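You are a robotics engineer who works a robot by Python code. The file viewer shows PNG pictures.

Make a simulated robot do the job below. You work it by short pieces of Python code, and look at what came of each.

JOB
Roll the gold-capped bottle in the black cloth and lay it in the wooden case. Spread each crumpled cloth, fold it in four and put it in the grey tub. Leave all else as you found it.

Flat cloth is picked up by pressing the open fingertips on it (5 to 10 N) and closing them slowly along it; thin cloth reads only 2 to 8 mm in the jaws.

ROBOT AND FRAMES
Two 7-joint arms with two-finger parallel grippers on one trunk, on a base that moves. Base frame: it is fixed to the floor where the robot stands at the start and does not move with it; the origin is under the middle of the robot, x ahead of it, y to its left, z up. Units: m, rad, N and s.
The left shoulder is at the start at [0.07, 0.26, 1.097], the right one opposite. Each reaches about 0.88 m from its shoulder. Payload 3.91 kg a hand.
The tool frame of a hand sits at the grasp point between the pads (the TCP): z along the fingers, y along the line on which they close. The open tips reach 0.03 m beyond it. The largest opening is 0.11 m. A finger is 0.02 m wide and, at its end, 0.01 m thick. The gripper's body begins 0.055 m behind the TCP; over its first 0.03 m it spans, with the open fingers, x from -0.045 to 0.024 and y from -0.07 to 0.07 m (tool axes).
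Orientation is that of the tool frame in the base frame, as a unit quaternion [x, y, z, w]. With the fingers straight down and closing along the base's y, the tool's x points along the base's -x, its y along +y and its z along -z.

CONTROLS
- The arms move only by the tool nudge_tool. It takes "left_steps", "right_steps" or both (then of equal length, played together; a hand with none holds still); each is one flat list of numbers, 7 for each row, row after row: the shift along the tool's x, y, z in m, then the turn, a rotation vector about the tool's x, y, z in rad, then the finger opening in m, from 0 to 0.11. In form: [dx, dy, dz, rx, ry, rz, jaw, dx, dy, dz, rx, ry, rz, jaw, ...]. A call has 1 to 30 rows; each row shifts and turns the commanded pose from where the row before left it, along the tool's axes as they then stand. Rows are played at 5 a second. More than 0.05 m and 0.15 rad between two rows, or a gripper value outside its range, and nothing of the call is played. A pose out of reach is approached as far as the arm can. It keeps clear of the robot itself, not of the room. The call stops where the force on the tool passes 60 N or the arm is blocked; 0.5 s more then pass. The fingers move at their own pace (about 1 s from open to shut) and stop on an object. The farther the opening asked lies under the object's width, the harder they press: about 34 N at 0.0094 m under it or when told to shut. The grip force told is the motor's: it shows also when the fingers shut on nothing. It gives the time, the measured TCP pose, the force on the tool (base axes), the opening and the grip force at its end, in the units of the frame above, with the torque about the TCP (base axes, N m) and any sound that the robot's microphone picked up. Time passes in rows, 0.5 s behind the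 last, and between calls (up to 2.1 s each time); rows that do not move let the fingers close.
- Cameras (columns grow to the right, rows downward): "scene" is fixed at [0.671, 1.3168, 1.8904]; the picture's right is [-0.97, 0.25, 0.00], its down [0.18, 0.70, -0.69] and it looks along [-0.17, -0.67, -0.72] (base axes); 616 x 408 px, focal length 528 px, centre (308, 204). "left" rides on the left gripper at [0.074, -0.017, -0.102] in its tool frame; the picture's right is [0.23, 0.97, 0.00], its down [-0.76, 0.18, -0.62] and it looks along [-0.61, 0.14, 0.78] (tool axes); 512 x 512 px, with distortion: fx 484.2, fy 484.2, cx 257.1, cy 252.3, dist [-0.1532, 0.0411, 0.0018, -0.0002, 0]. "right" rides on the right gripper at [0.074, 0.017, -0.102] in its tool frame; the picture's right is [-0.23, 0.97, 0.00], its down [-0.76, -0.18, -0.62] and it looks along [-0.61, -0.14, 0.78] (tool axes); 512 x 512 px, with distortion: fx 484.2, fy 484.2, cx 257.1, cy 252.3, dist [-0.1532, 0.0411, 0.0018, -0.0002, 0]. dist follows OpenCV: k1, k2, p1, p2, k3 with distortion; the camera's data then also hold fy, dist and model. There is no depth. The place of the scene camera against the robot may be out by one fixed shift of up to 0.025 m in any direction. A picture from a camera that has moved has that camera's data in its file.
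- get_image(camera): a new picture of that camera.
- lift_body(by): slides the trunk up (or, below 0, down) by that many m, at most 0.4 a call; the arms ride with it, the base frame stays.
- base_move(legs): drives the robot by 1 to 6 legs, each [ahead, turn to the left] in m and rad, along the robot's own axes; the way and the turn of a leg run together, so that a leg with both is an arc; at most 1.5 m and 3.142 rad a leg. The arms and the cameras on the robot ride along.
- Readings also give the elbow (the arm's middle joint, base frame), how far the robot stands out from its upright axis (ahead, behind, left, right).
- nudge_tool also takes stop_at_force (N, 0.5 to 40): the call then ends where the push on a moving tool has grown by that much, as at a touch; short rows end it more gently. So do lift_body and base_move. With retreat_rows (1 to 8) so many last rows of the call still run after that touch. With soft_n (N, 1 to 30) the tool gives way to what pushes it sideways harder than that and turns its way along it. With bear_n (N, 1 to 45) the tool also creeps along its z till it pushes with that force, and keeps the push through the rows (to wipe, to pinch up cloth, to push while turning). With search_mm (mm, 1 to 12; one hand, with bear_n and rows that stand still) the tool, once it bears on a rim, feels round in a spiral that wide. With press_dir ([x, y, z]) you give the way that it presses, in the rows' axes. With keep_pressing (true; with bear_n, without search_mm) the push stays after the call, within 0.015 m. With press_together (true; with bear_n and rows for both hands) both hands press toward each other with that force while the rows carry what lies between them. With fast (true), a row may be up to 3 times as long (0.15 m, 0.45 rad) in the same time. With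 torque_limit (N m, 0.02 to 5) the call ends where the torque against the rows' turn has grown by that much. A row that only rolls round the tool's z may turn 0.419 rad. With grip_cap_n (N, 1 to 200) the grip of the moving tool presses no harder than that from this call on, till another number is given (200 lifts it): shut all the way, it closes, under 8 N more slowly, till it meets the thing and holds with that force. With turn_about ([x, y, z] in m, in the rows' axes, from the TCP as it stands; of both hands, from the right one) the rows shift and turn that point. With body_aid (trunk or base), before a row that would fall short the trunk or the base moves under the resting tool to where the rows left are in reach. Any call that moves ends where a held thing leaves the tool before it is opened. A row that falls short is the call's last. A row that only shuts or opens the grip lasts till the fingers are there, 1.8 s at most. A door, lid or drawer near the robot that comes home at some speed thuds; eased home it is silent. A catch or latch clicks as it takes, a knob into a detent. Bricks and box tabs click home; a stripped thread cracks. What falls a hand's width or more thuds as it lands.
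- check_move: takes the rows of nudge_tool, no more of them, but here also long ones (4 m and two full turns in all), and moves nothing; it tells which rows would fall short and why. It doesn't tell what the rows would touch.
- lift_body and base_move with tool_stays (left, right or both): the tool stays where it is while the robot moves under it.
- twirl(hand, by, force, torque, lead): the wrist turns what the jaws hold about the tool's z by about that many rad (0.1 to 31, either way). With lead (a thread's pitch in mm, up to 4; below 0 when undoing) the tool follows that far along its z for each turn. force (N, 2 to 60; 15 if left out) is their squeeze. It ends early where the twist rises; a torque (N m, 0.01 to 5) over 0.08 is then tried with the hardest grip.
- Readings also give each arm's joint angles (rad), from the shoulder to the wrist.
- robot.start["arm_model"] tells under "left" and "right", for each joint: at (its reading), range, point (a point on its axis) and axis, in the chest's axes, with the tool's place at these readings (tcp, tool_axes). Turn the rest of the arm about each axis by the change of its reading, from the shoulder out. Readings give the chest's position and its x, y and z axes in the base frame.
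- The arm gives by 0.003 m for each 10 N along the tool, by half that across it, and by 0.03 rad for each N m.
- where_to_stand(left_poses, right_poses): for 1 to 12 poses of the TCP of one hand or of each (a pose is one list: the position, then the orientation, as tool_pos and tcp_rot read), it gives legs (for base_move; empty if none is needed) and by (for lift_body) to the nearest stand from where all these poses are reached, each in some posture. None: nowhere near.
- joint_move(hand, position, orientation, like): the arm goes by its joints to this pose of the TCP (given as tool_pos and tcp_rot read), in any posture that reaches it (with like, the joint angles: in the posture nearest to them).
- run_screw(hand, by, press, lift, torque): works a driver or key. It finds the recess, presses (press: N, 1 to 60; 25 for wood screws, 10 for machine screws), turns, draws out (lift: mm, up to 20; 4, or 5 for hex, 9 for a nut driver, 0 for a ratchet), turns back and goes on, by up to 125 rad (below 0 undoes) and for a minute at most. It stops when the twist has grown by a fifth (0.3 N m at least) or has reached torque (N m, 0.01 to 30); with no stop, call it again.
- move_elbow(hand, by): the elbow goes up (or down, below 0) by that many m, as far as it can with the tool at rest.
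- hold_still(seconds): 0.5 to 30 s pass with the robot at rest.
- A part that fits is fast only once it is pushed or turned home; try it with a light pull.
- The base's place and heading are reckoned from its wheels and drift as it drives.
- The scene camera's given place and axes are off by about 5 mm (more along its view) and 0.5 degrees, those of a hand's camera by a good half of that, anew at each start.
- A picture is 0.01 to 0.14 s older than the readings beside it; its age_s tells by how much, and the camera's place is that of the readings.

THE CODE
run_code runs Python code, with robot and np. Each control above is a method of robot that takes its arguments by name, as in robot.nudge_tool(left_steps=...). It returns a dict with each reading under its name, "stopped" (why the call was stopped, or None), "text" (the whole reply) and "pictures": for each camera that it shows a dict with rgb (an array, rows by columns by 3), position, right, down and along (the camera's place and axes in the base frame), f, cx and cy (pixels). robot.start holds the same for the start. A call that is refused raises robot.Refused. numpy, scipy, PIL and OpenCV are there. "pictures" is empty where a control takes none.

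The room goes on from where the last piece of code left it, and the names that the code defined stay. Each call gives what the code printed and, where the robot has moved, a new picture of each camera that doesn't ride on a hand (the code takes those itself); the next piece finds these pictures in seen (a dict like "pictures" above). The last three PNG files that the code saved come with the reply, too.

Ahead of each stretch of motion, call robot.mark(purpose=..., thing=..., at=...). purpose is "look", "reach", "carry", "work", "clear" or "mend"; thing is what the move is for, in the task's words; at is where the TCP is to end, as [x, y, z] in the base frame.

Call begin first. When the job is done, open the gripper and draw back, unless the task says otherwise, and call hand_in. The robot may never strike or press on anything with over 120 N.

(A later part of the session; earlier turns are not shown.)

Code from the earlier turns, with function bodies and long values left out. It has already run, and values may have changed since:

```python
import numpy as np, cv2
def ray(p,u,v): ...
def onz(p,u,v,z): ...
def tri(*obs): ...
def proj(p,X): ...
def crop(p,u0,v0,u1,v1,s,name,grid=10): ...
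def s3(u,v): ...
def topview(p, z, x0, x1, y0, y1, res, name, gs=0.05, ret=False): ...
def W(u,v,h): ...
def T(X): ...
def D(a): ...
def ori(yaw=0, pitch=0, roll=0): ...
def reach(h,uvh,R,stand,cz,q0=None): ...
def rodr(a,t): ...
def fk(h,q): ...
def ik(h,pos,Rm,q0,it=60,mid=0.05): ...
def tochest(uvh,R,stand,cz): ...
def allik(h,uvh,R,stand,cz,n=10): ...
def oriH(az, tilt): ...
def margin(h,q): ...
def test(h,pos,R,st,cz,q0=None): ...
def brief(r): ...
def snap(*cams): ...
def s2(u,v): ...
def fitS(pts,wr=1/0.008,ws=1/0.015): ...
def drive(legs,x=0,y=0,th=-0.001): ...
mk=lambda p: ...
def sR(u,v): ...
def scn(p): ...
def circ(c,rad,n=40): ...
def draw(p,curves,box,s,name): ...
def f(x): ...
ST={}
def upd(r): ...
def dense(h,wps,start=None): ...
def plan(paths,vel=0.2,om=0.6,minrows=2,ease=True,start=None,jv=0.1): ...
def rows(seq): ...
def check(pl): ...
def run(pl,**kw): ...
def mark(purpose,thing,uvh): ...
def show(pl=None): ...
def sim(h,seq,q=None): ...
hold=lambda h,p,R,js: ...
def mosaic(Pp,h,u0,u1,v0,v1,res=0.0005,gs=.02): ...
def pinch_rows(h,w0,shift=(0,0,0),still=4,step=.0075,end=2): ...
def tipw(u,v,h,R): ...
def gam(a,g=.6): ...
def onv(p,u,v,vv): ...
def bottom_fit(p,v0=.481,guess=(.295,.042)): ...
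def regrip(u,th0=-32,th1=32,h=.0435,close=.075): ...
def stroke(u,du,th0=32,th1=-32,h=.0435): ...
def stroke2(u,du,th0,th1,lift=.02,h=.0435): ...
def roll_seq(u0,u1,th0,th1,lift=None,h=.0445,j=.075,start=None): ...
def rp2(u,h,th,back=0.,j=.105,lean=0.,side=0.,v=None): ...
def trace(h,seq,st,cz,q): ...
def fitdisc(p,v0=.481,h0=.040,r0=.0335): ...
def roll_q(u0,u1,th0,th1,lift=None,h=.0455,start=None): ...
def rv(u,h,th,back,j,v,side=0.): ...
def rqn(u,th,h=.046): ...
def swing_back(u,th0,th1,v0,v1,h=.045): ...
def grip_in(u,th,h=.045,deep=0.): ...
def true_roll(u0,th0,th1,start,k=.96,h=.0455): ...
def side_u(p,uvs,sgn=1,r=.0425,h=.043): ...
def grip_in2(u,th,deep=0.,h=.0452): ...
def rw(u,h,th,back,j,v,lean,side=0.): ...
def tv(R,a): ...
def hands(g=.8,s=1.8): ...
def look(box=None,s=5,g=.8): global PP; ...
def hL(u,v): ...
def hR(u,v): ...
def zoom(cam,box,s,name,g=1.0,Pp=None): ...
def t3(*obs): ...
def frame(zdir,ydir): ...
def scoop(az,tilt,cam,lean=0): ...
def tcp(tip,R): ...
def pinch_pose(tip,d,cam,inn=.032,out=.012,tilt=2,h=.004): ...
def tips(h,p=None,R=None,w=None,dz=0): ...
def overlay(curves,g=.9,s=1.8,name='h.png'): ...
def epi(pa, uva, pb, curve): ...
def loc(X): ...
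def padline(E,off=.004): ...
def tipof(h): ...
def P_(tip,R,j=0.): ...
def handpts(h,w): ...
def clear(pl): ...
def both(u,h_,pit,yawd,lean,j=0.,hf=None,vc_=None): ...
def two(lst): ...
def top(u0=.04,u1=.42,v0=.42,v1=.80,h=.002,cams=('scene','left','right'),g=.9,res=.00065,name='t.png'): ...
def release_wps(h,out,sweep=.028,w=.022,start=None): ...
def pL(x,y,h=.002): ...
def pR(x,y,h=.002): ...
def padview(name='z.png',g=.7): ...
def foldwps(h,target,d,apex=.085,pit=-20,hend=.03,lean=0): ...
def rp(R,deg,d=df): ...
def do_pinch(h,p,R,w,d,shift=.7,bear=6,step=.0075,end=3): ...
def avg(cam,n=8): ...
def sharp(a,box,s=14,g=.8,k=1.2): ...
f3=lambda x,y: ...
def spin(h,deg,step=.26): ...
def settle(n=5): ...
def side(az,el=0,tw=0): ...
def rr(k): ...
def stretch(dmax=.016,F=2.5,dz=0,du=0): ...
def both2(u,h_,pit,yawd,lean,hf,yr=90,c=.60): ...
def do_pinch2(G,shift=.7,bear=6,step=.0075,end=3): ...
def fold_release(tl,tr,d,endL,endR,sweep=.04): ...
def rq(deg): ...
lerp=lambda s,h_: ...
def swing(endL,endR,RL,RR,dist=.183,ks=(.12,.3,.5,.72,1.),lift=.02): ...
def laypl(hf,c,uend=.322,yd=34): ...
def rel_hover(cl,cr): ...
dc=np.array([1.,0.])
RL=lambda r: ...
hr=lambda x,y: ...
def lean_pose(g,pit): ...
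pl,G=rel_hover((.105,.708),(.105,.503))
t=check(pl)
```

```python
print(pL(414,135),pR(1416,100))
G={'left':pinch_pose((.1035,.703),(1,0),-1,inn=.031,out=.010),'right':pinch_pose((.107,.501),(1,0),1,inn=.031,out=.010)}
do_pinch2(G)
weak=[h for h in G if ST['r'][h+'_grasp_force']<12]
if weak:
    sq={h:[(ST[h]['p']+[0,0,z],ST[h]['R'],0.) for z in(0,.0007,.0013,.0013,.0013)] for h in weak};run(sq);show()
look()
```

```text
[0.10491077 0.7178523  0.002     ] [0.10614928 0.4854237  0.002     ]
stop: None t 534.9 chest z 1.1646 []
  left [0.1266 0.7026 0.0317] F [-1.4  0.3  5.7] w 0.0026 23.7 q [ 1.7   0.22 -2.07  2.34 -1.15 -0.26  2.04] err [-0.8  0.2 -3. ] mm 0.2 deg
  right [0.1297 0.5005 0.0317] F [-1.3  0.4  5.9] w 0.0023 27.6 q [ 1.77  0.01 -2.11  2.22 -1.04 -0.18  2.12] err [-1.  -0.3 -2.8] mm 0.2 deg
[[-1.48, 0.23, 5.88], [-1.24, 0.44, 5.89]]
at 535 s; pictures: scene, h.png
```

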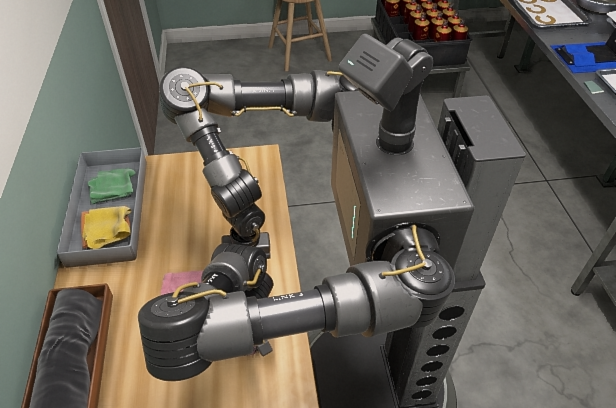

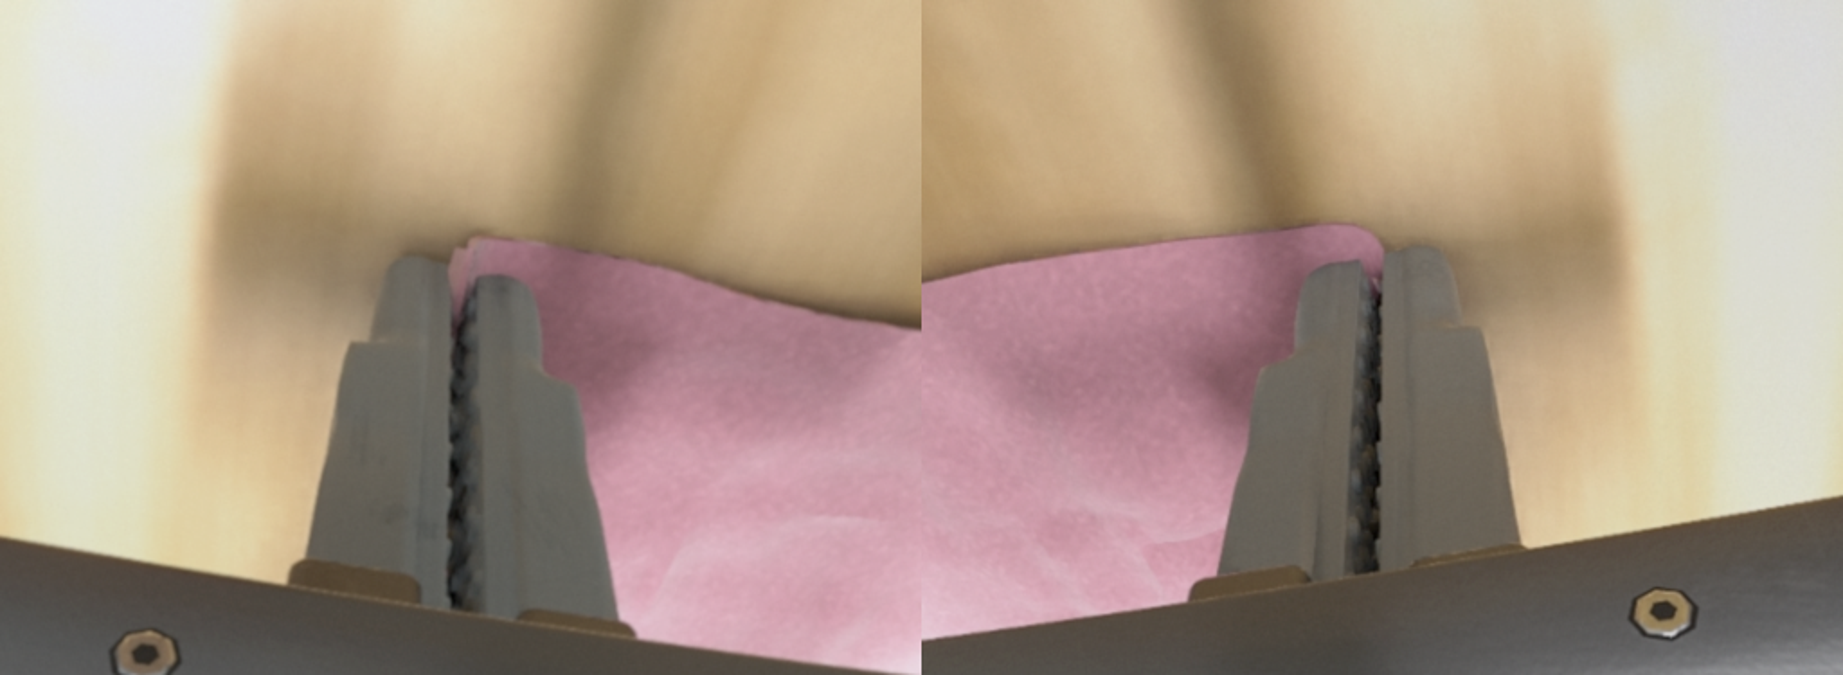

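```python
tL=np.array([.320,.702]);tR=np.array([.316,.494])
pl=plan({'left':foldwps('left',tL,dc,apex=.088,pit=-26,lean=-4),'right':foldwps('right',tR,dc,apex=.088,pit=-26,lean=4)},vel=.11)
t=check(pl);print(len(pl['left']),t[:300],clear(pl))
if 'short' not in t:
    mark('work','pink cloth (first fold)',pl['right'][-1][0]);run(pl);show(pl);look((130,230,300,400),6);top(.16,.42,.42,.80)
```

```text
14 every row is in reach {'left': {}, 'right': {}}
stop: None t 538.0 chest z 1.1686 []
  left [0.3201 0.7044 0.0556] F [ 0.3 -0.1 -0.1] w 0.0026 23.4 q [ 1.71  0.09 -2.23  1.16 -1.18  0.78  1.02] err [ 1.4  0.4 -1.8] mm 0.2 deg
  right [0.316  0.4927 0.0557] F [0.7 0.2 0.1] w 0.0022 28.0 q [ 1.73 -0.03 -2.28  1.15 -1.04  0.84  1.19] err [ 0.8  0.2 -1.7] mm 0.3 deg
at 538 s; pictures: scene, h.png, a.png, t.png
```

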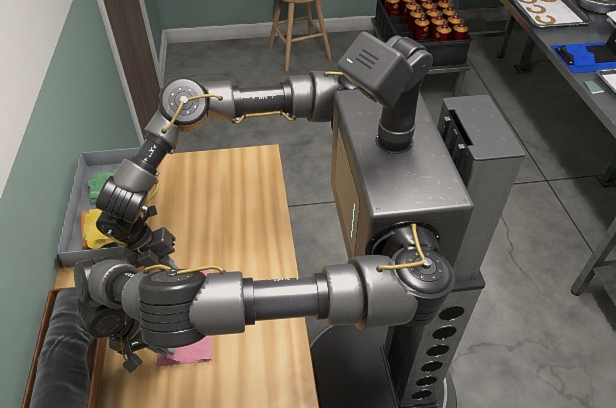

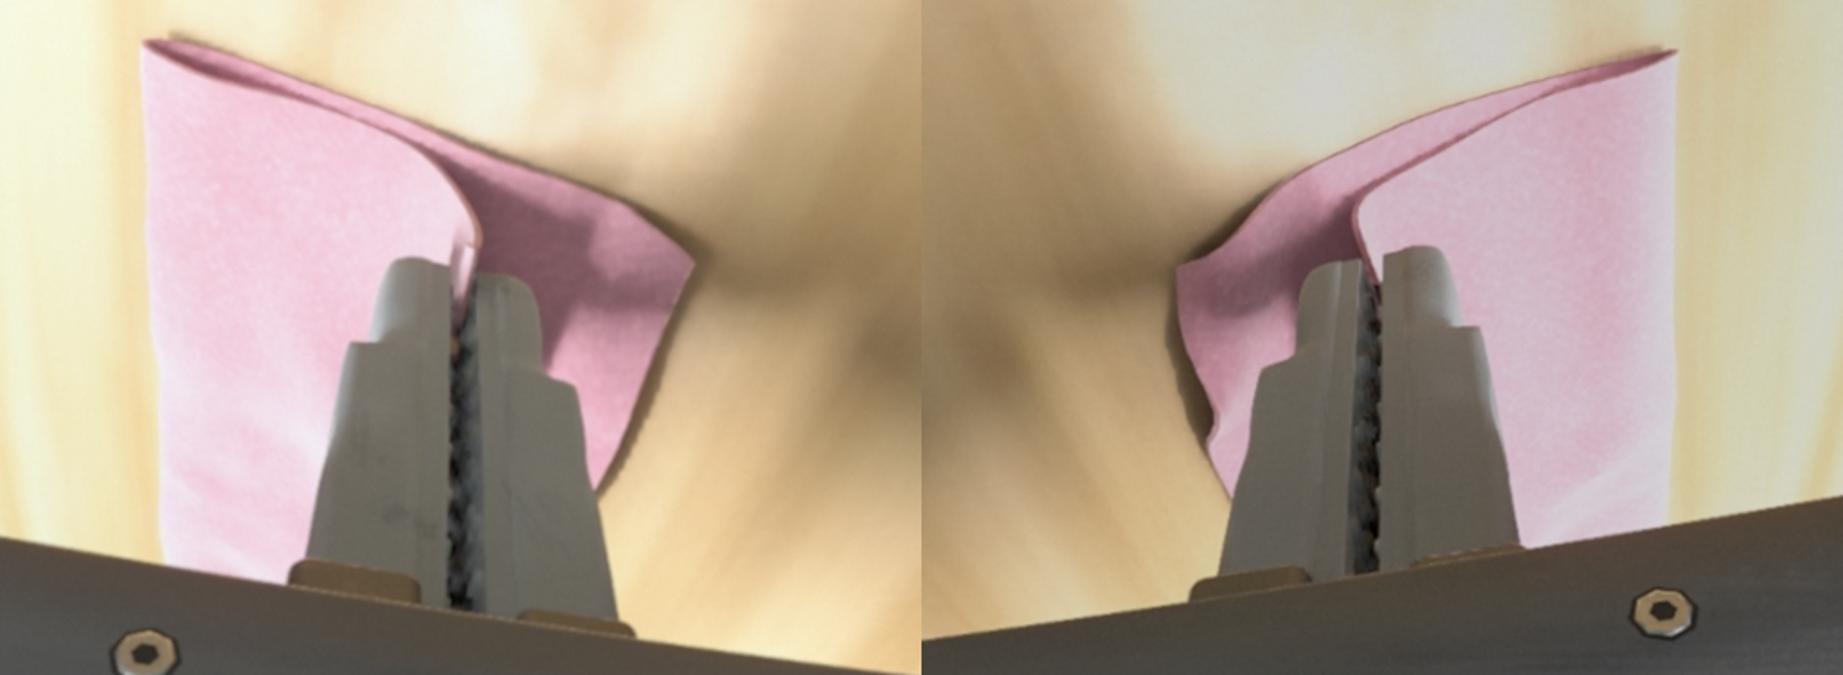

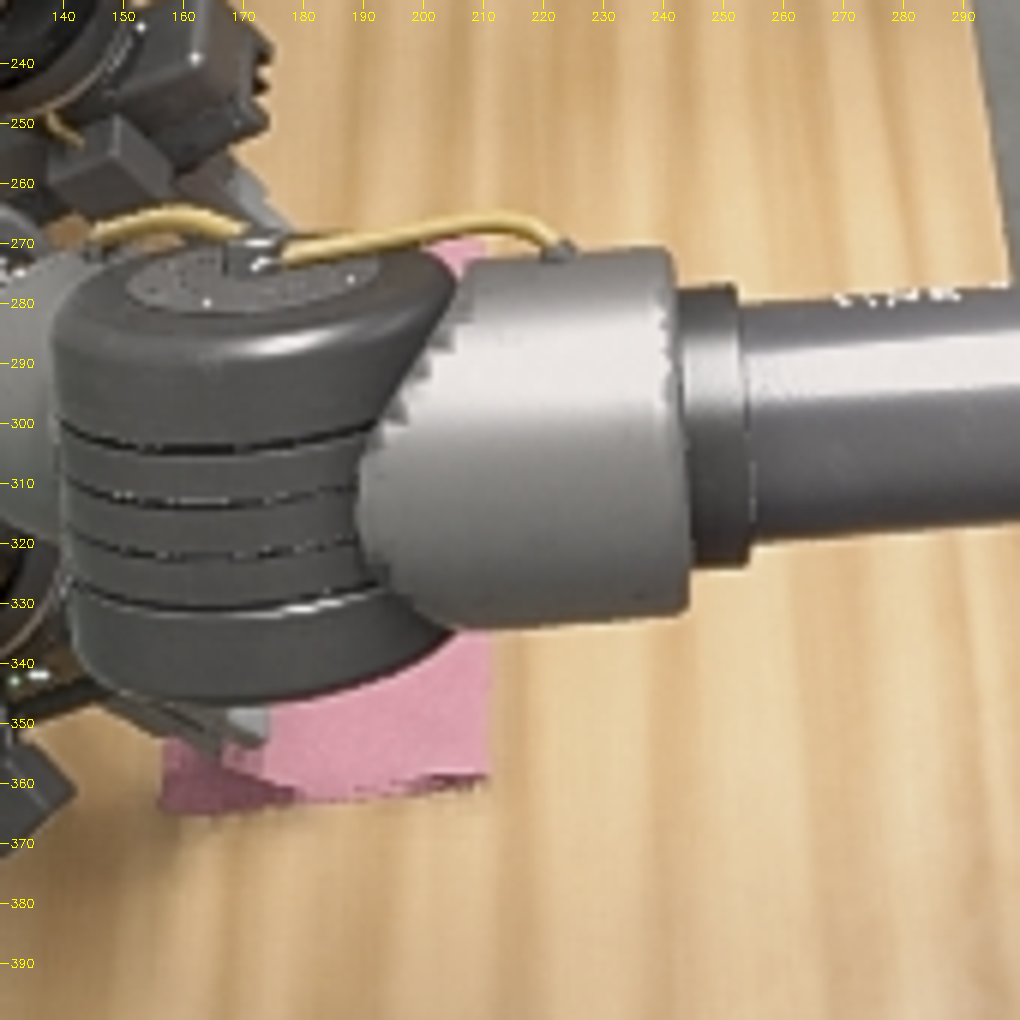

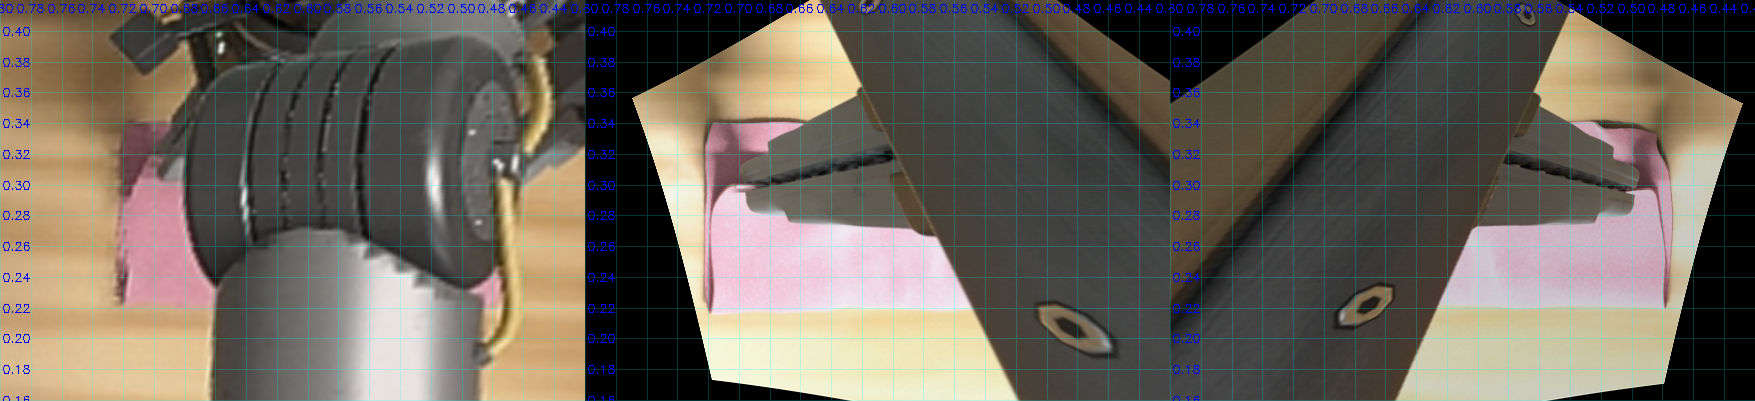

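```python
tL=np.array([.315,.702]);tR=np.array([.311,.495])
p1,pc=fold_release(tL,tR,dc,(.354,.70,.06),(.346,.492,.06))
full={h:p1[h]+pc[h][1:] for h in p1}
g2=pinch_pose((.281,.476),(0,1),1,inn=.036,out=.009,tilt=3,h=.006)
st={h:pc[h][-1] for h in pc}
wl=[(np.array([.335,.65,.125]),ori(-115,-5,-2),.04),(np.array([.293,.55,.125]),ori(-160,0,1),.045),(g2[0]+[0,0,.06],g2[1],g2[2])]
wr=[(np.array([.33,.43,.135]),ori(95,-5,2),.035),(np.array([.30,.33,.155]),ori(98,0,2),.04),(np.array([.29,.28,.16]),ori(100,0,0),.045)]
pd=plan({'left':wl,'right':wr},vel=.15,start=st)
full2={h:full[h]+pd[h][1:] for h in full};t=check(full2);print(len(full2['left']),t[:400],clear(full2))
if 'short' not in t:
    run(full2);show(full2);look((130,230,300,400),6);top(.16,.42,.42,.80)
```

```text
29 every row is in reach {'left': {}, 'right': {}}
stop: None t 546.7 chest z 1.1684 []
  left [0.2803 0.4878 0.0959] F [ 0.4  0.2 -0.2] w 0.0432 0.1 q [ 1.86 -0.33 -2.1   1.29 -1.08  0.43  0.07] err [-0.7 -0.1 -0.1] mm 0.1 deg
  right [0.2908 0.28   0.1596] F [ 0.1  0.2 -0.2] w 0.0433 0.1 q [ 2.07  0.61 -2.2   1.88 -1.14  0.3   1.04] err [ 0.8  0.  -0.4] mm 0.5 deg
at 547 s; pictures: scene, h.png, a.png, t.png
```

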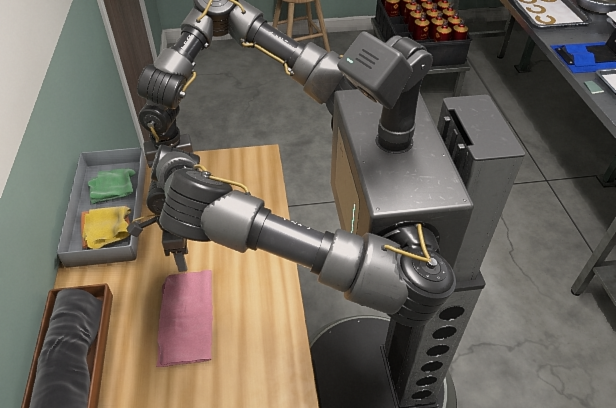

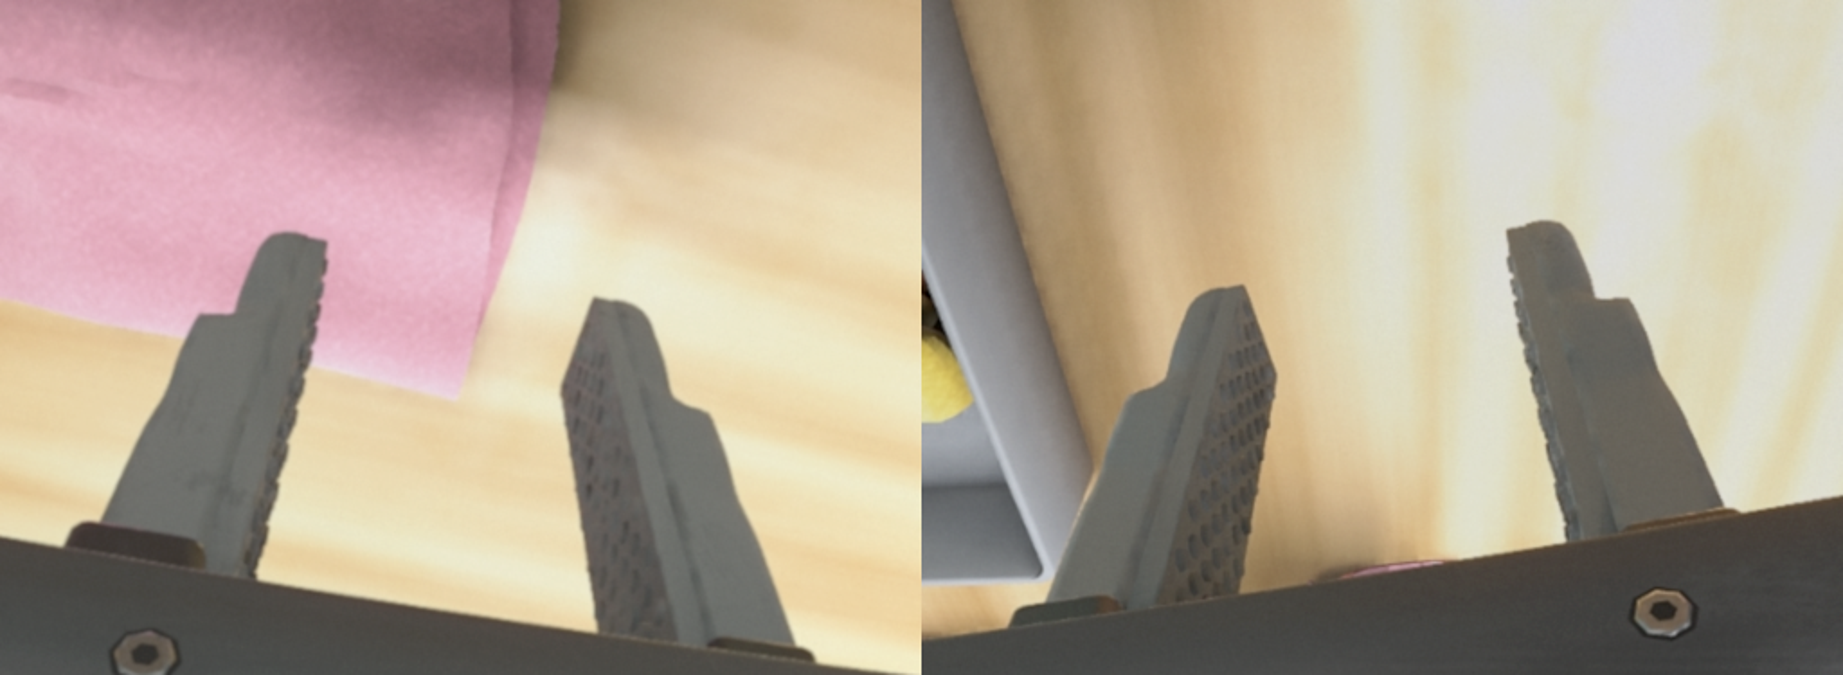

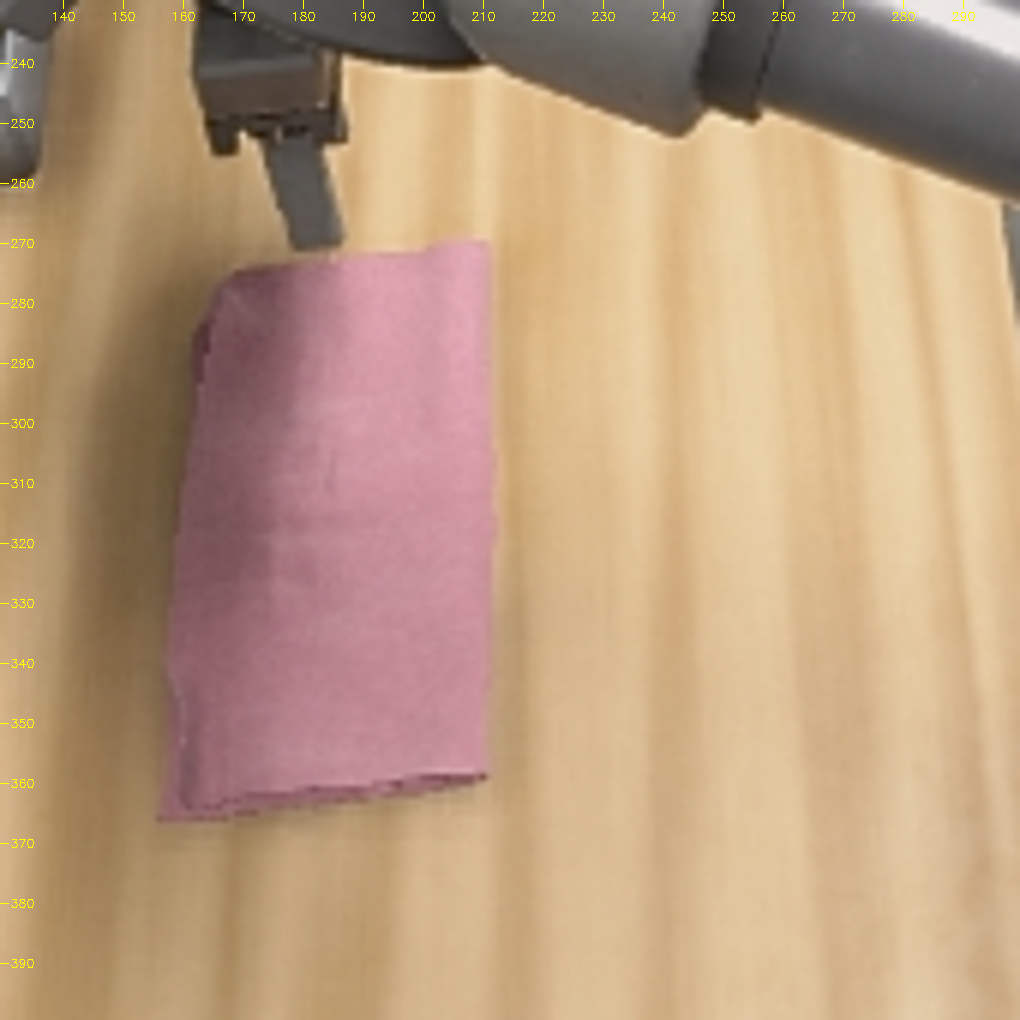

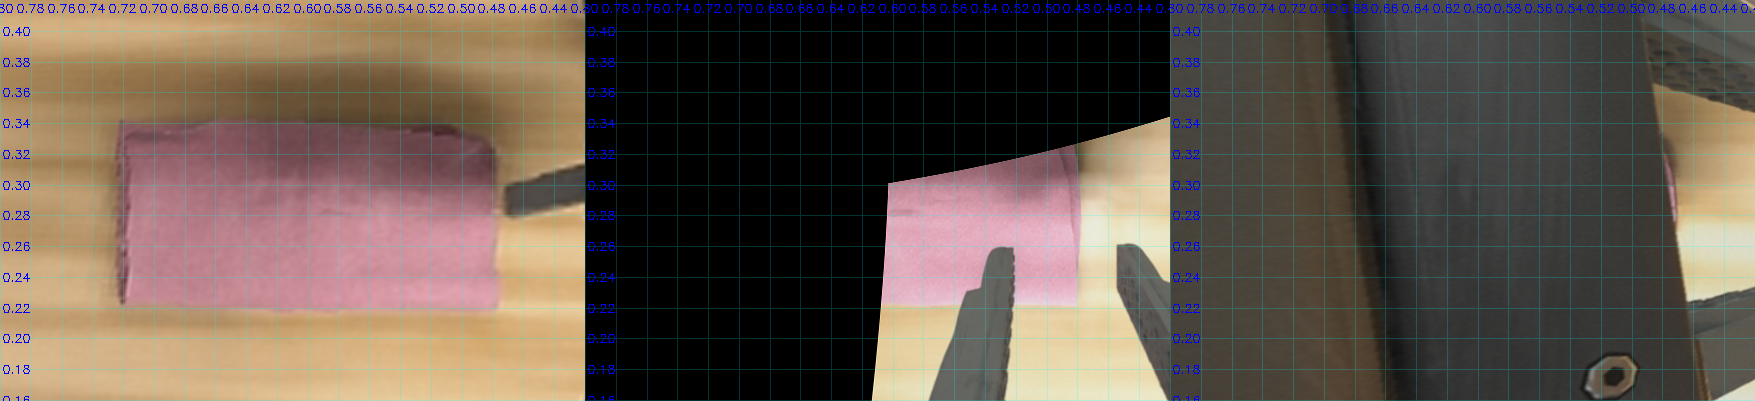

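```python
g2=pinch_pose((.279,.4775),(0,1),1,inn=.038,out=.009,tilt=3,h=.006)
mark('reach','pink cloth right end',g2[0])
do_pinch('left',*g2,end=4)
if ST['r']['left_grasp_force']<12:
    sq={'left':[(ST['left']['p']+[0,0,z],ST['left']['R'],0.) for z in(0,.0006,.0012,.0012,.0012)]};run(sq);show()
look((130,230,300,400),6);top(.16,.40,.45,.76,cams=('scene',),res=.0003)
```

```text
stop: None t 550.9 chest z 1.1678 []
  left [0.2792 0.5066 0.032 ] F [-0.3 -1.5  5.5] w 0.0073 4.5 q [ 1.7  -0.28 -2.1   1.28 -1.11  0.27  0.02] err [-0.3  0.3 -4.6] mm 0.2 deg
  right [0.2903 0.2803 0.16  ] F [-0.1  0.2  0.2] w 0.0433 0.1 q [ 2.07  0.61 -2.2   1.88 -1.14  0.3   1.04] 
[-0.24, -1.46, 5.56]
stop: None t 551.8 chest z 1.1678 []
  left [0.2795 0.5071 0.0321] F [-0.3 -1.   3.4] w 0.0073 4.4 q [ 1.7  -0.28 -2.1   1.28 -1.11  0.27  0.02] 
  right [0.2906 0.2804 0.1599] F [0.  0.3 0.1] w 0.0433 0.1 q [ 2.07  0.61 -2.2   1.88 -1.14  0.3   1.04]
at 552 s; pictures: scene, h.png, a.png, t.png
```

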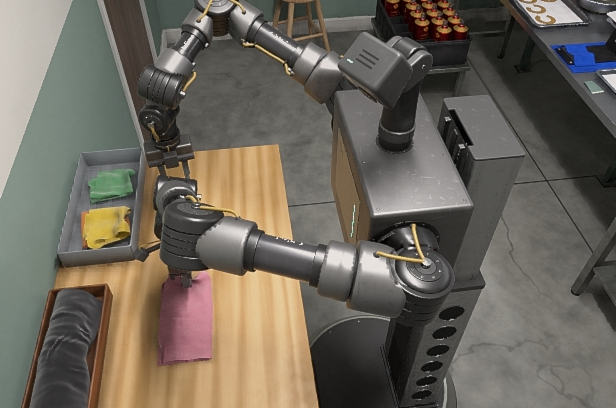

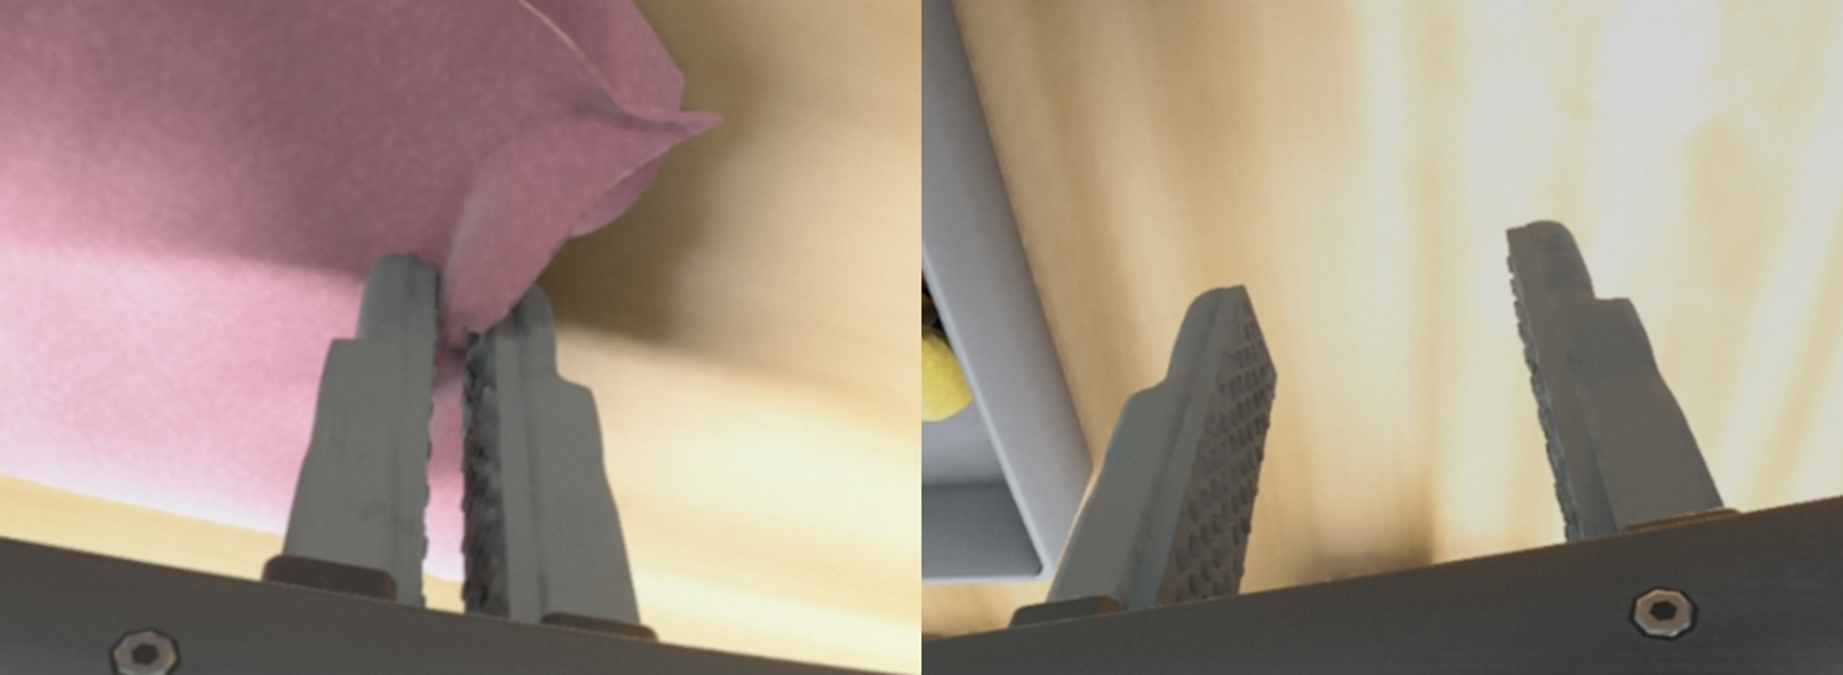

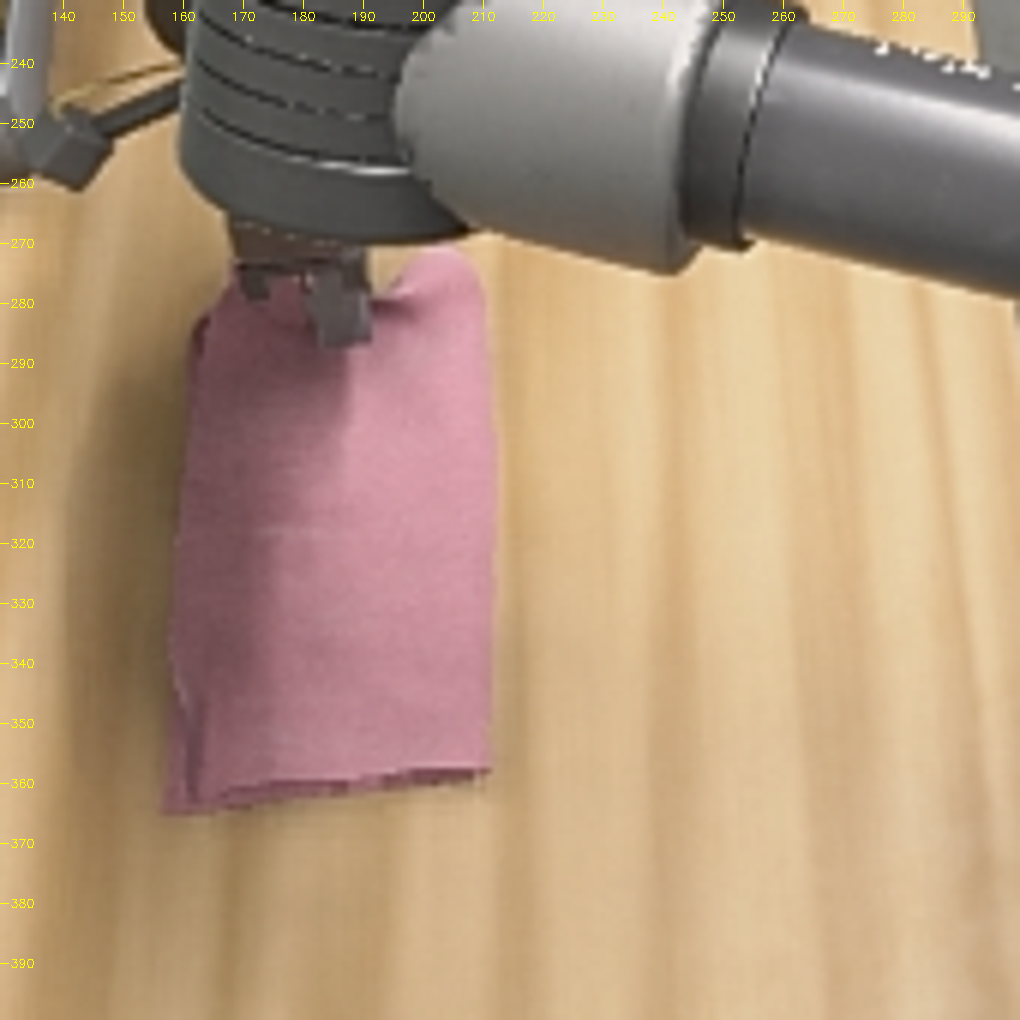

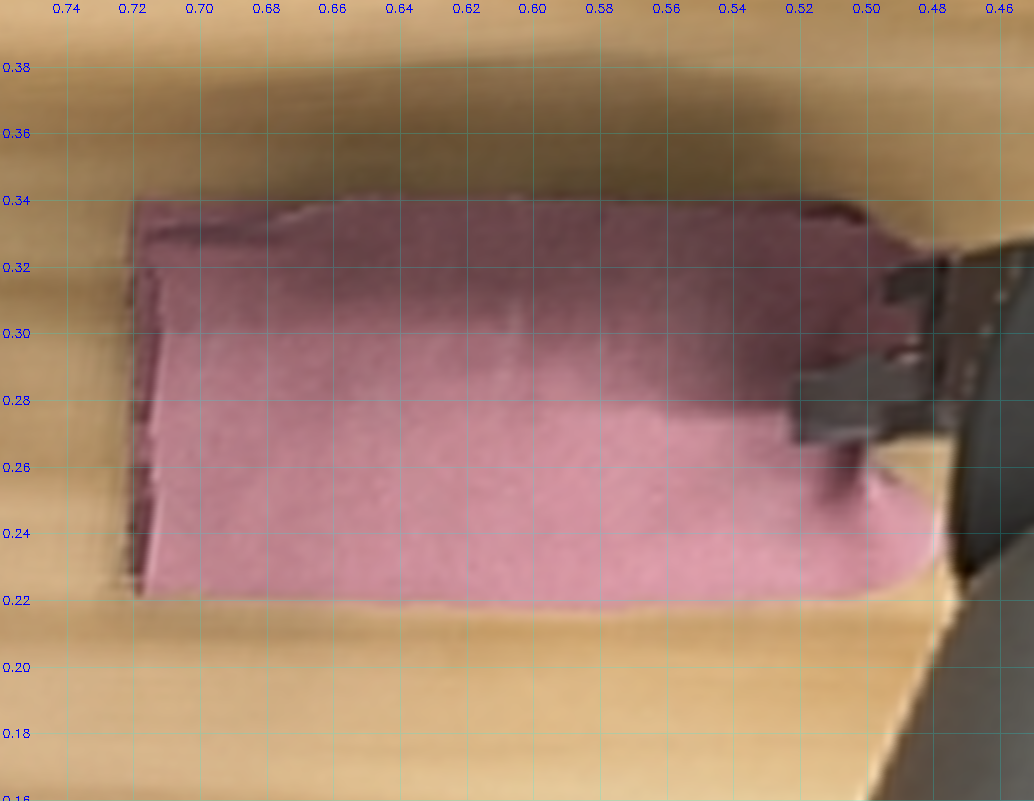

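```python
sq={'left':[(ST['left']['p']+[0,0,z],ST['left']['R'],0.) for z in(0,.0008,.0016,.0016,.0016)]};run(sq);show();look()
```

```text
stop: None t 552.9 chest z 1.1678 []
  left [0.2794 0.5068 0.0325] F [ 0.2 -0.2  0.8] w 0.0046 34.4 q [ 1.7  -0.28 -2.1   1.29 -1.11  0.27  0.02] 
  right [0.2908 0.2804 0.1598] F [0.  0.2 0.1] w 0.0433 0.0 q [ 2.07  0.61 -2.2   1.88 -1.14  0.3   1.04]
at 553 s; pictures: scene, h.png
```

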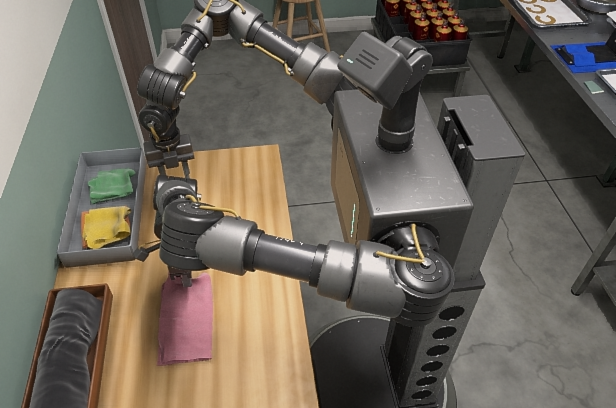

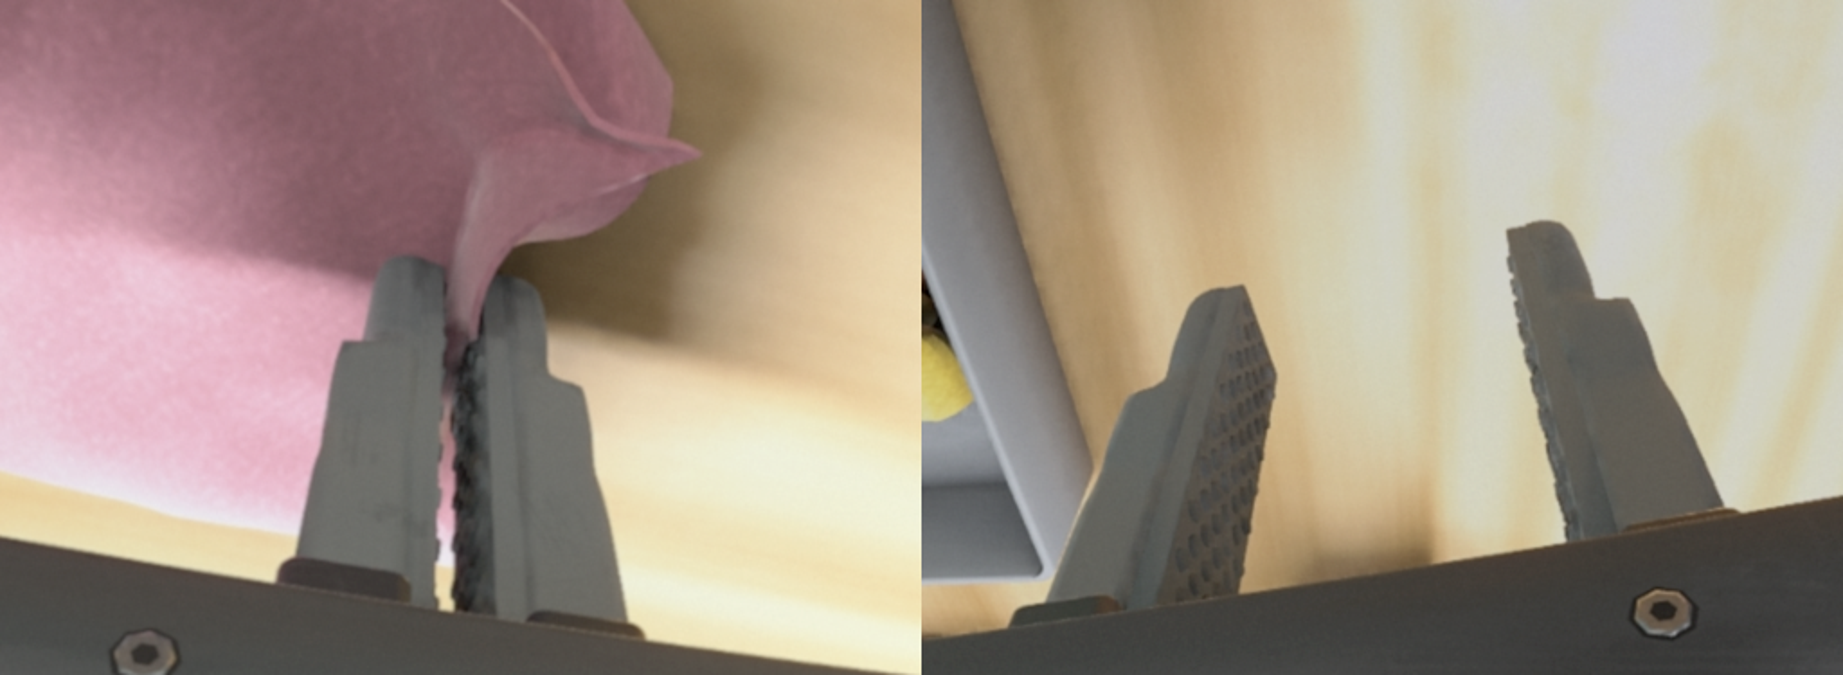

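```python
tg=tipof('left')
wl=[P_(tg+[0,.004,.03],RL(2),0),P_((.2795,.54,.072),RL(-10),0),P_((.28,.595,.09),RL(-28),0),P_((.28,.648,.068),RL(-46),0),P_((.28,.675,.036),RL(-55),0)]
pl=plan({'left':wl},vel=.1);t=check(pl);print(len(pl['left']),t[:300],clear(pl))
if 'short' not in t:
    mark('work','pink cloth (second fold)',pl['left'][-1][0]);run(pl);show(pl);look((130,260,260,390),8);top(.18,.40,.50,.78,h=.004,res=.00046)
```

```text
16 every row is in reach {'left': {'table': (0.027, 15)}}
stop: None t 556.5 chest z 1.1679 []
  left [0.2802 0.7001 0.0536] F [ 0.4 -0.1  0.1] w 0.0041 33.9 q [ 1.39  0.8  -1.86  1.79 -0.39  0.34 -0.55] err [0.2 0.6 0.4] mm 0.3 deg
  right [0.2908 0.2805 0.1598] F [ 0.7  0.2 -0.2] w 0.0433 0.1 q [ 2.07  0.61 -2.2   1.88 -1.14  0.3   1.04]
at 556 s; pictures: scene, h.png, a.png, t.png
```

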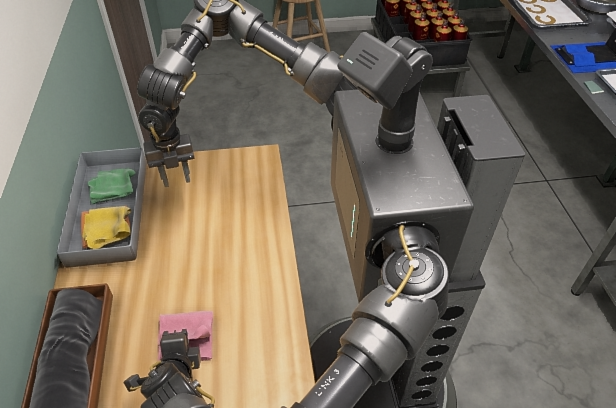

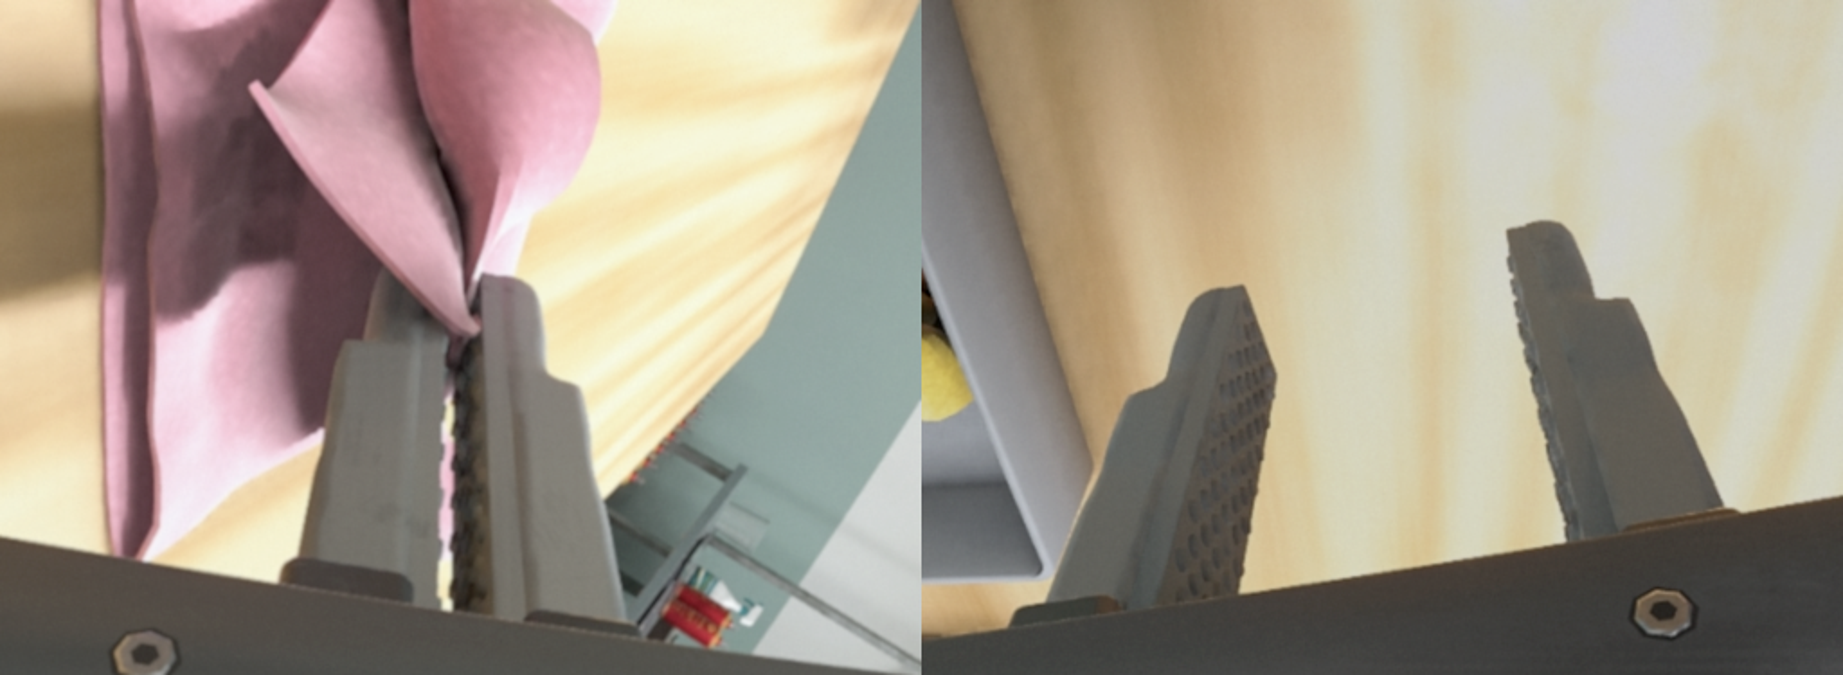

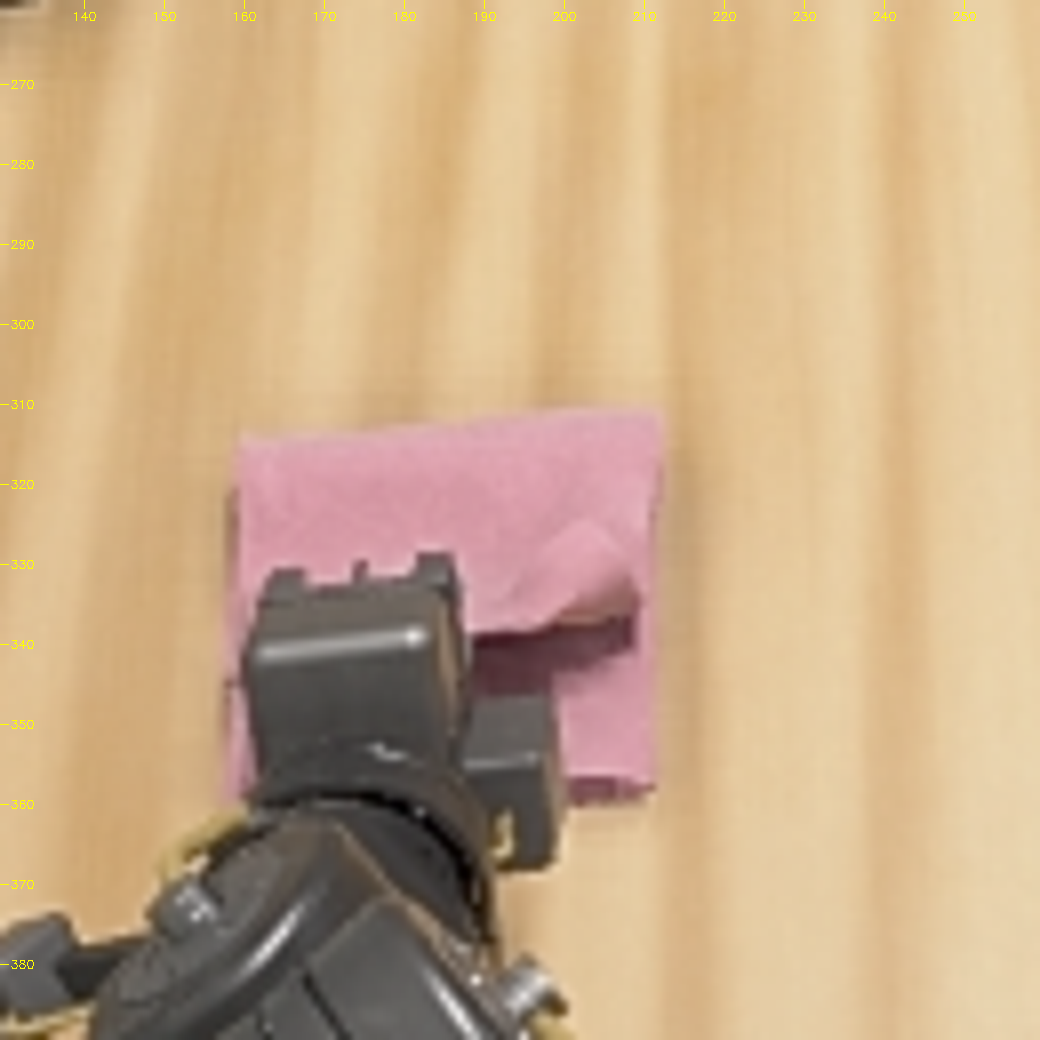

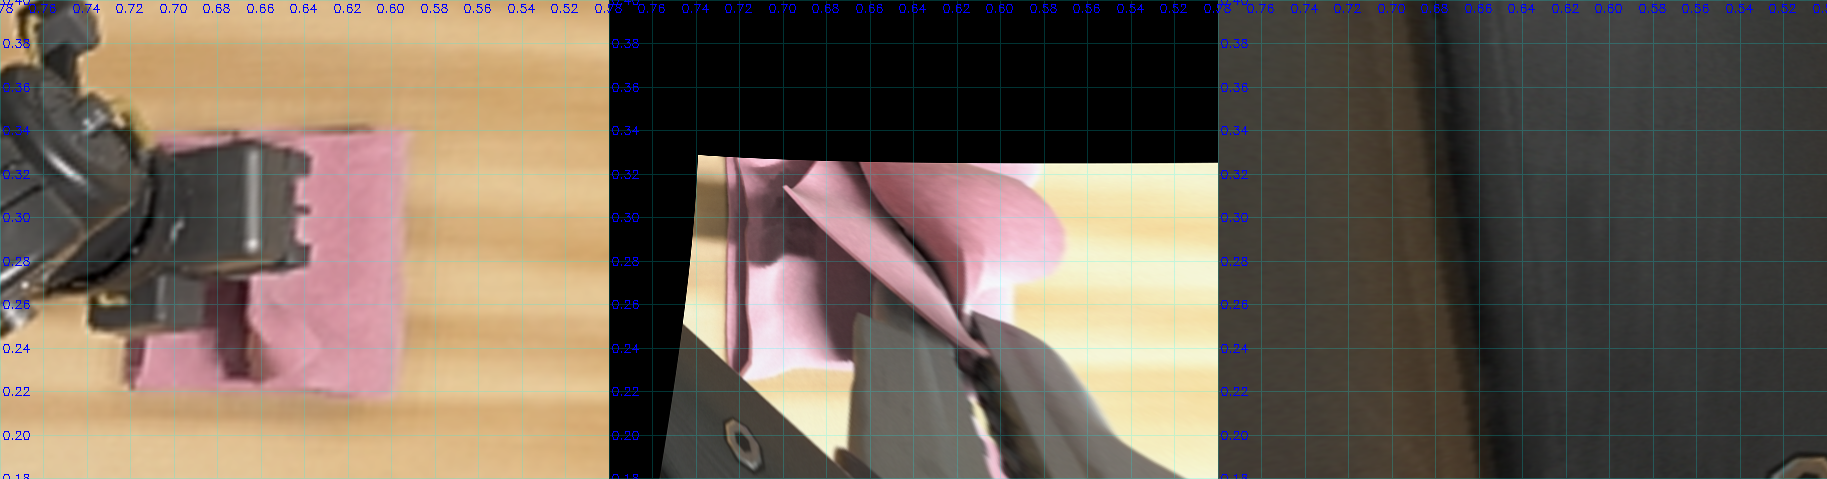

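```python
ut,vt=.281,.695
pa=plan({'left':[P_((ut,vt,.023),RL(-55),0)]},vel=.05)
pb=plan({'left':[P_((ut,vt+.004,.023),RL(-52),.02)]},vel=.02,minrows=4,ease=False,start={'left':pa['left'][-1]})
pc=plan({'left':[P_((ut,vt+.014,.0185),RL(-34),.02),P_((ut,vt+.032,.016),RL(-24),.02),P_((ut,vt+.055,.018),RL(-22),.02),P_((ut-.005,vt+.085,.05),RL(-25),.025)]},vel=.06,start={'left':pb['left'][-1]})
pd=plan({'left':[(np.array([.26,.86,.135]),ori(-160,0,-35),.035),(np.array([.24,.91,.18]),ori(-130,0,-42),.05)]},vel=.15,start={'left':pc['left'][-1]})
full={'left':pa['left']+pb['left'][1:]+pc['left'][1:]+pd['left'][1:]};t=check(full);print(len(full['left']),t[:300],clear(full))
if 'short' not in t:
    run(full);show(full);look((135,280,245,390),9);top(.18,.40,.52,.80,h=.006,res=.00046)
```

```text
29 every row is in reach {'left': {'table': (0.014, 4)}}
stop: None t 562.4 chest z 1.168 []
  left [0.2395 0.9099 0.1799] F [ 0.7 -0.1  0. ] w 0.0502 0.1 q [ 1.84  1.22 -1.87  1.89 -0.97  0.62  0.15] err [-0.5 -0.1 -0.1] mm 0.2 deg
  right [0.2908 0.2807 0.1599] F [ 0.6  0.  -0.2] w 0.0433 0.1 q [ 2.07  0.61 -2.2   1.88 -1.14  0.3   1.04]
at 562 s; pictures: scene, h.png, a.png, t.png
```

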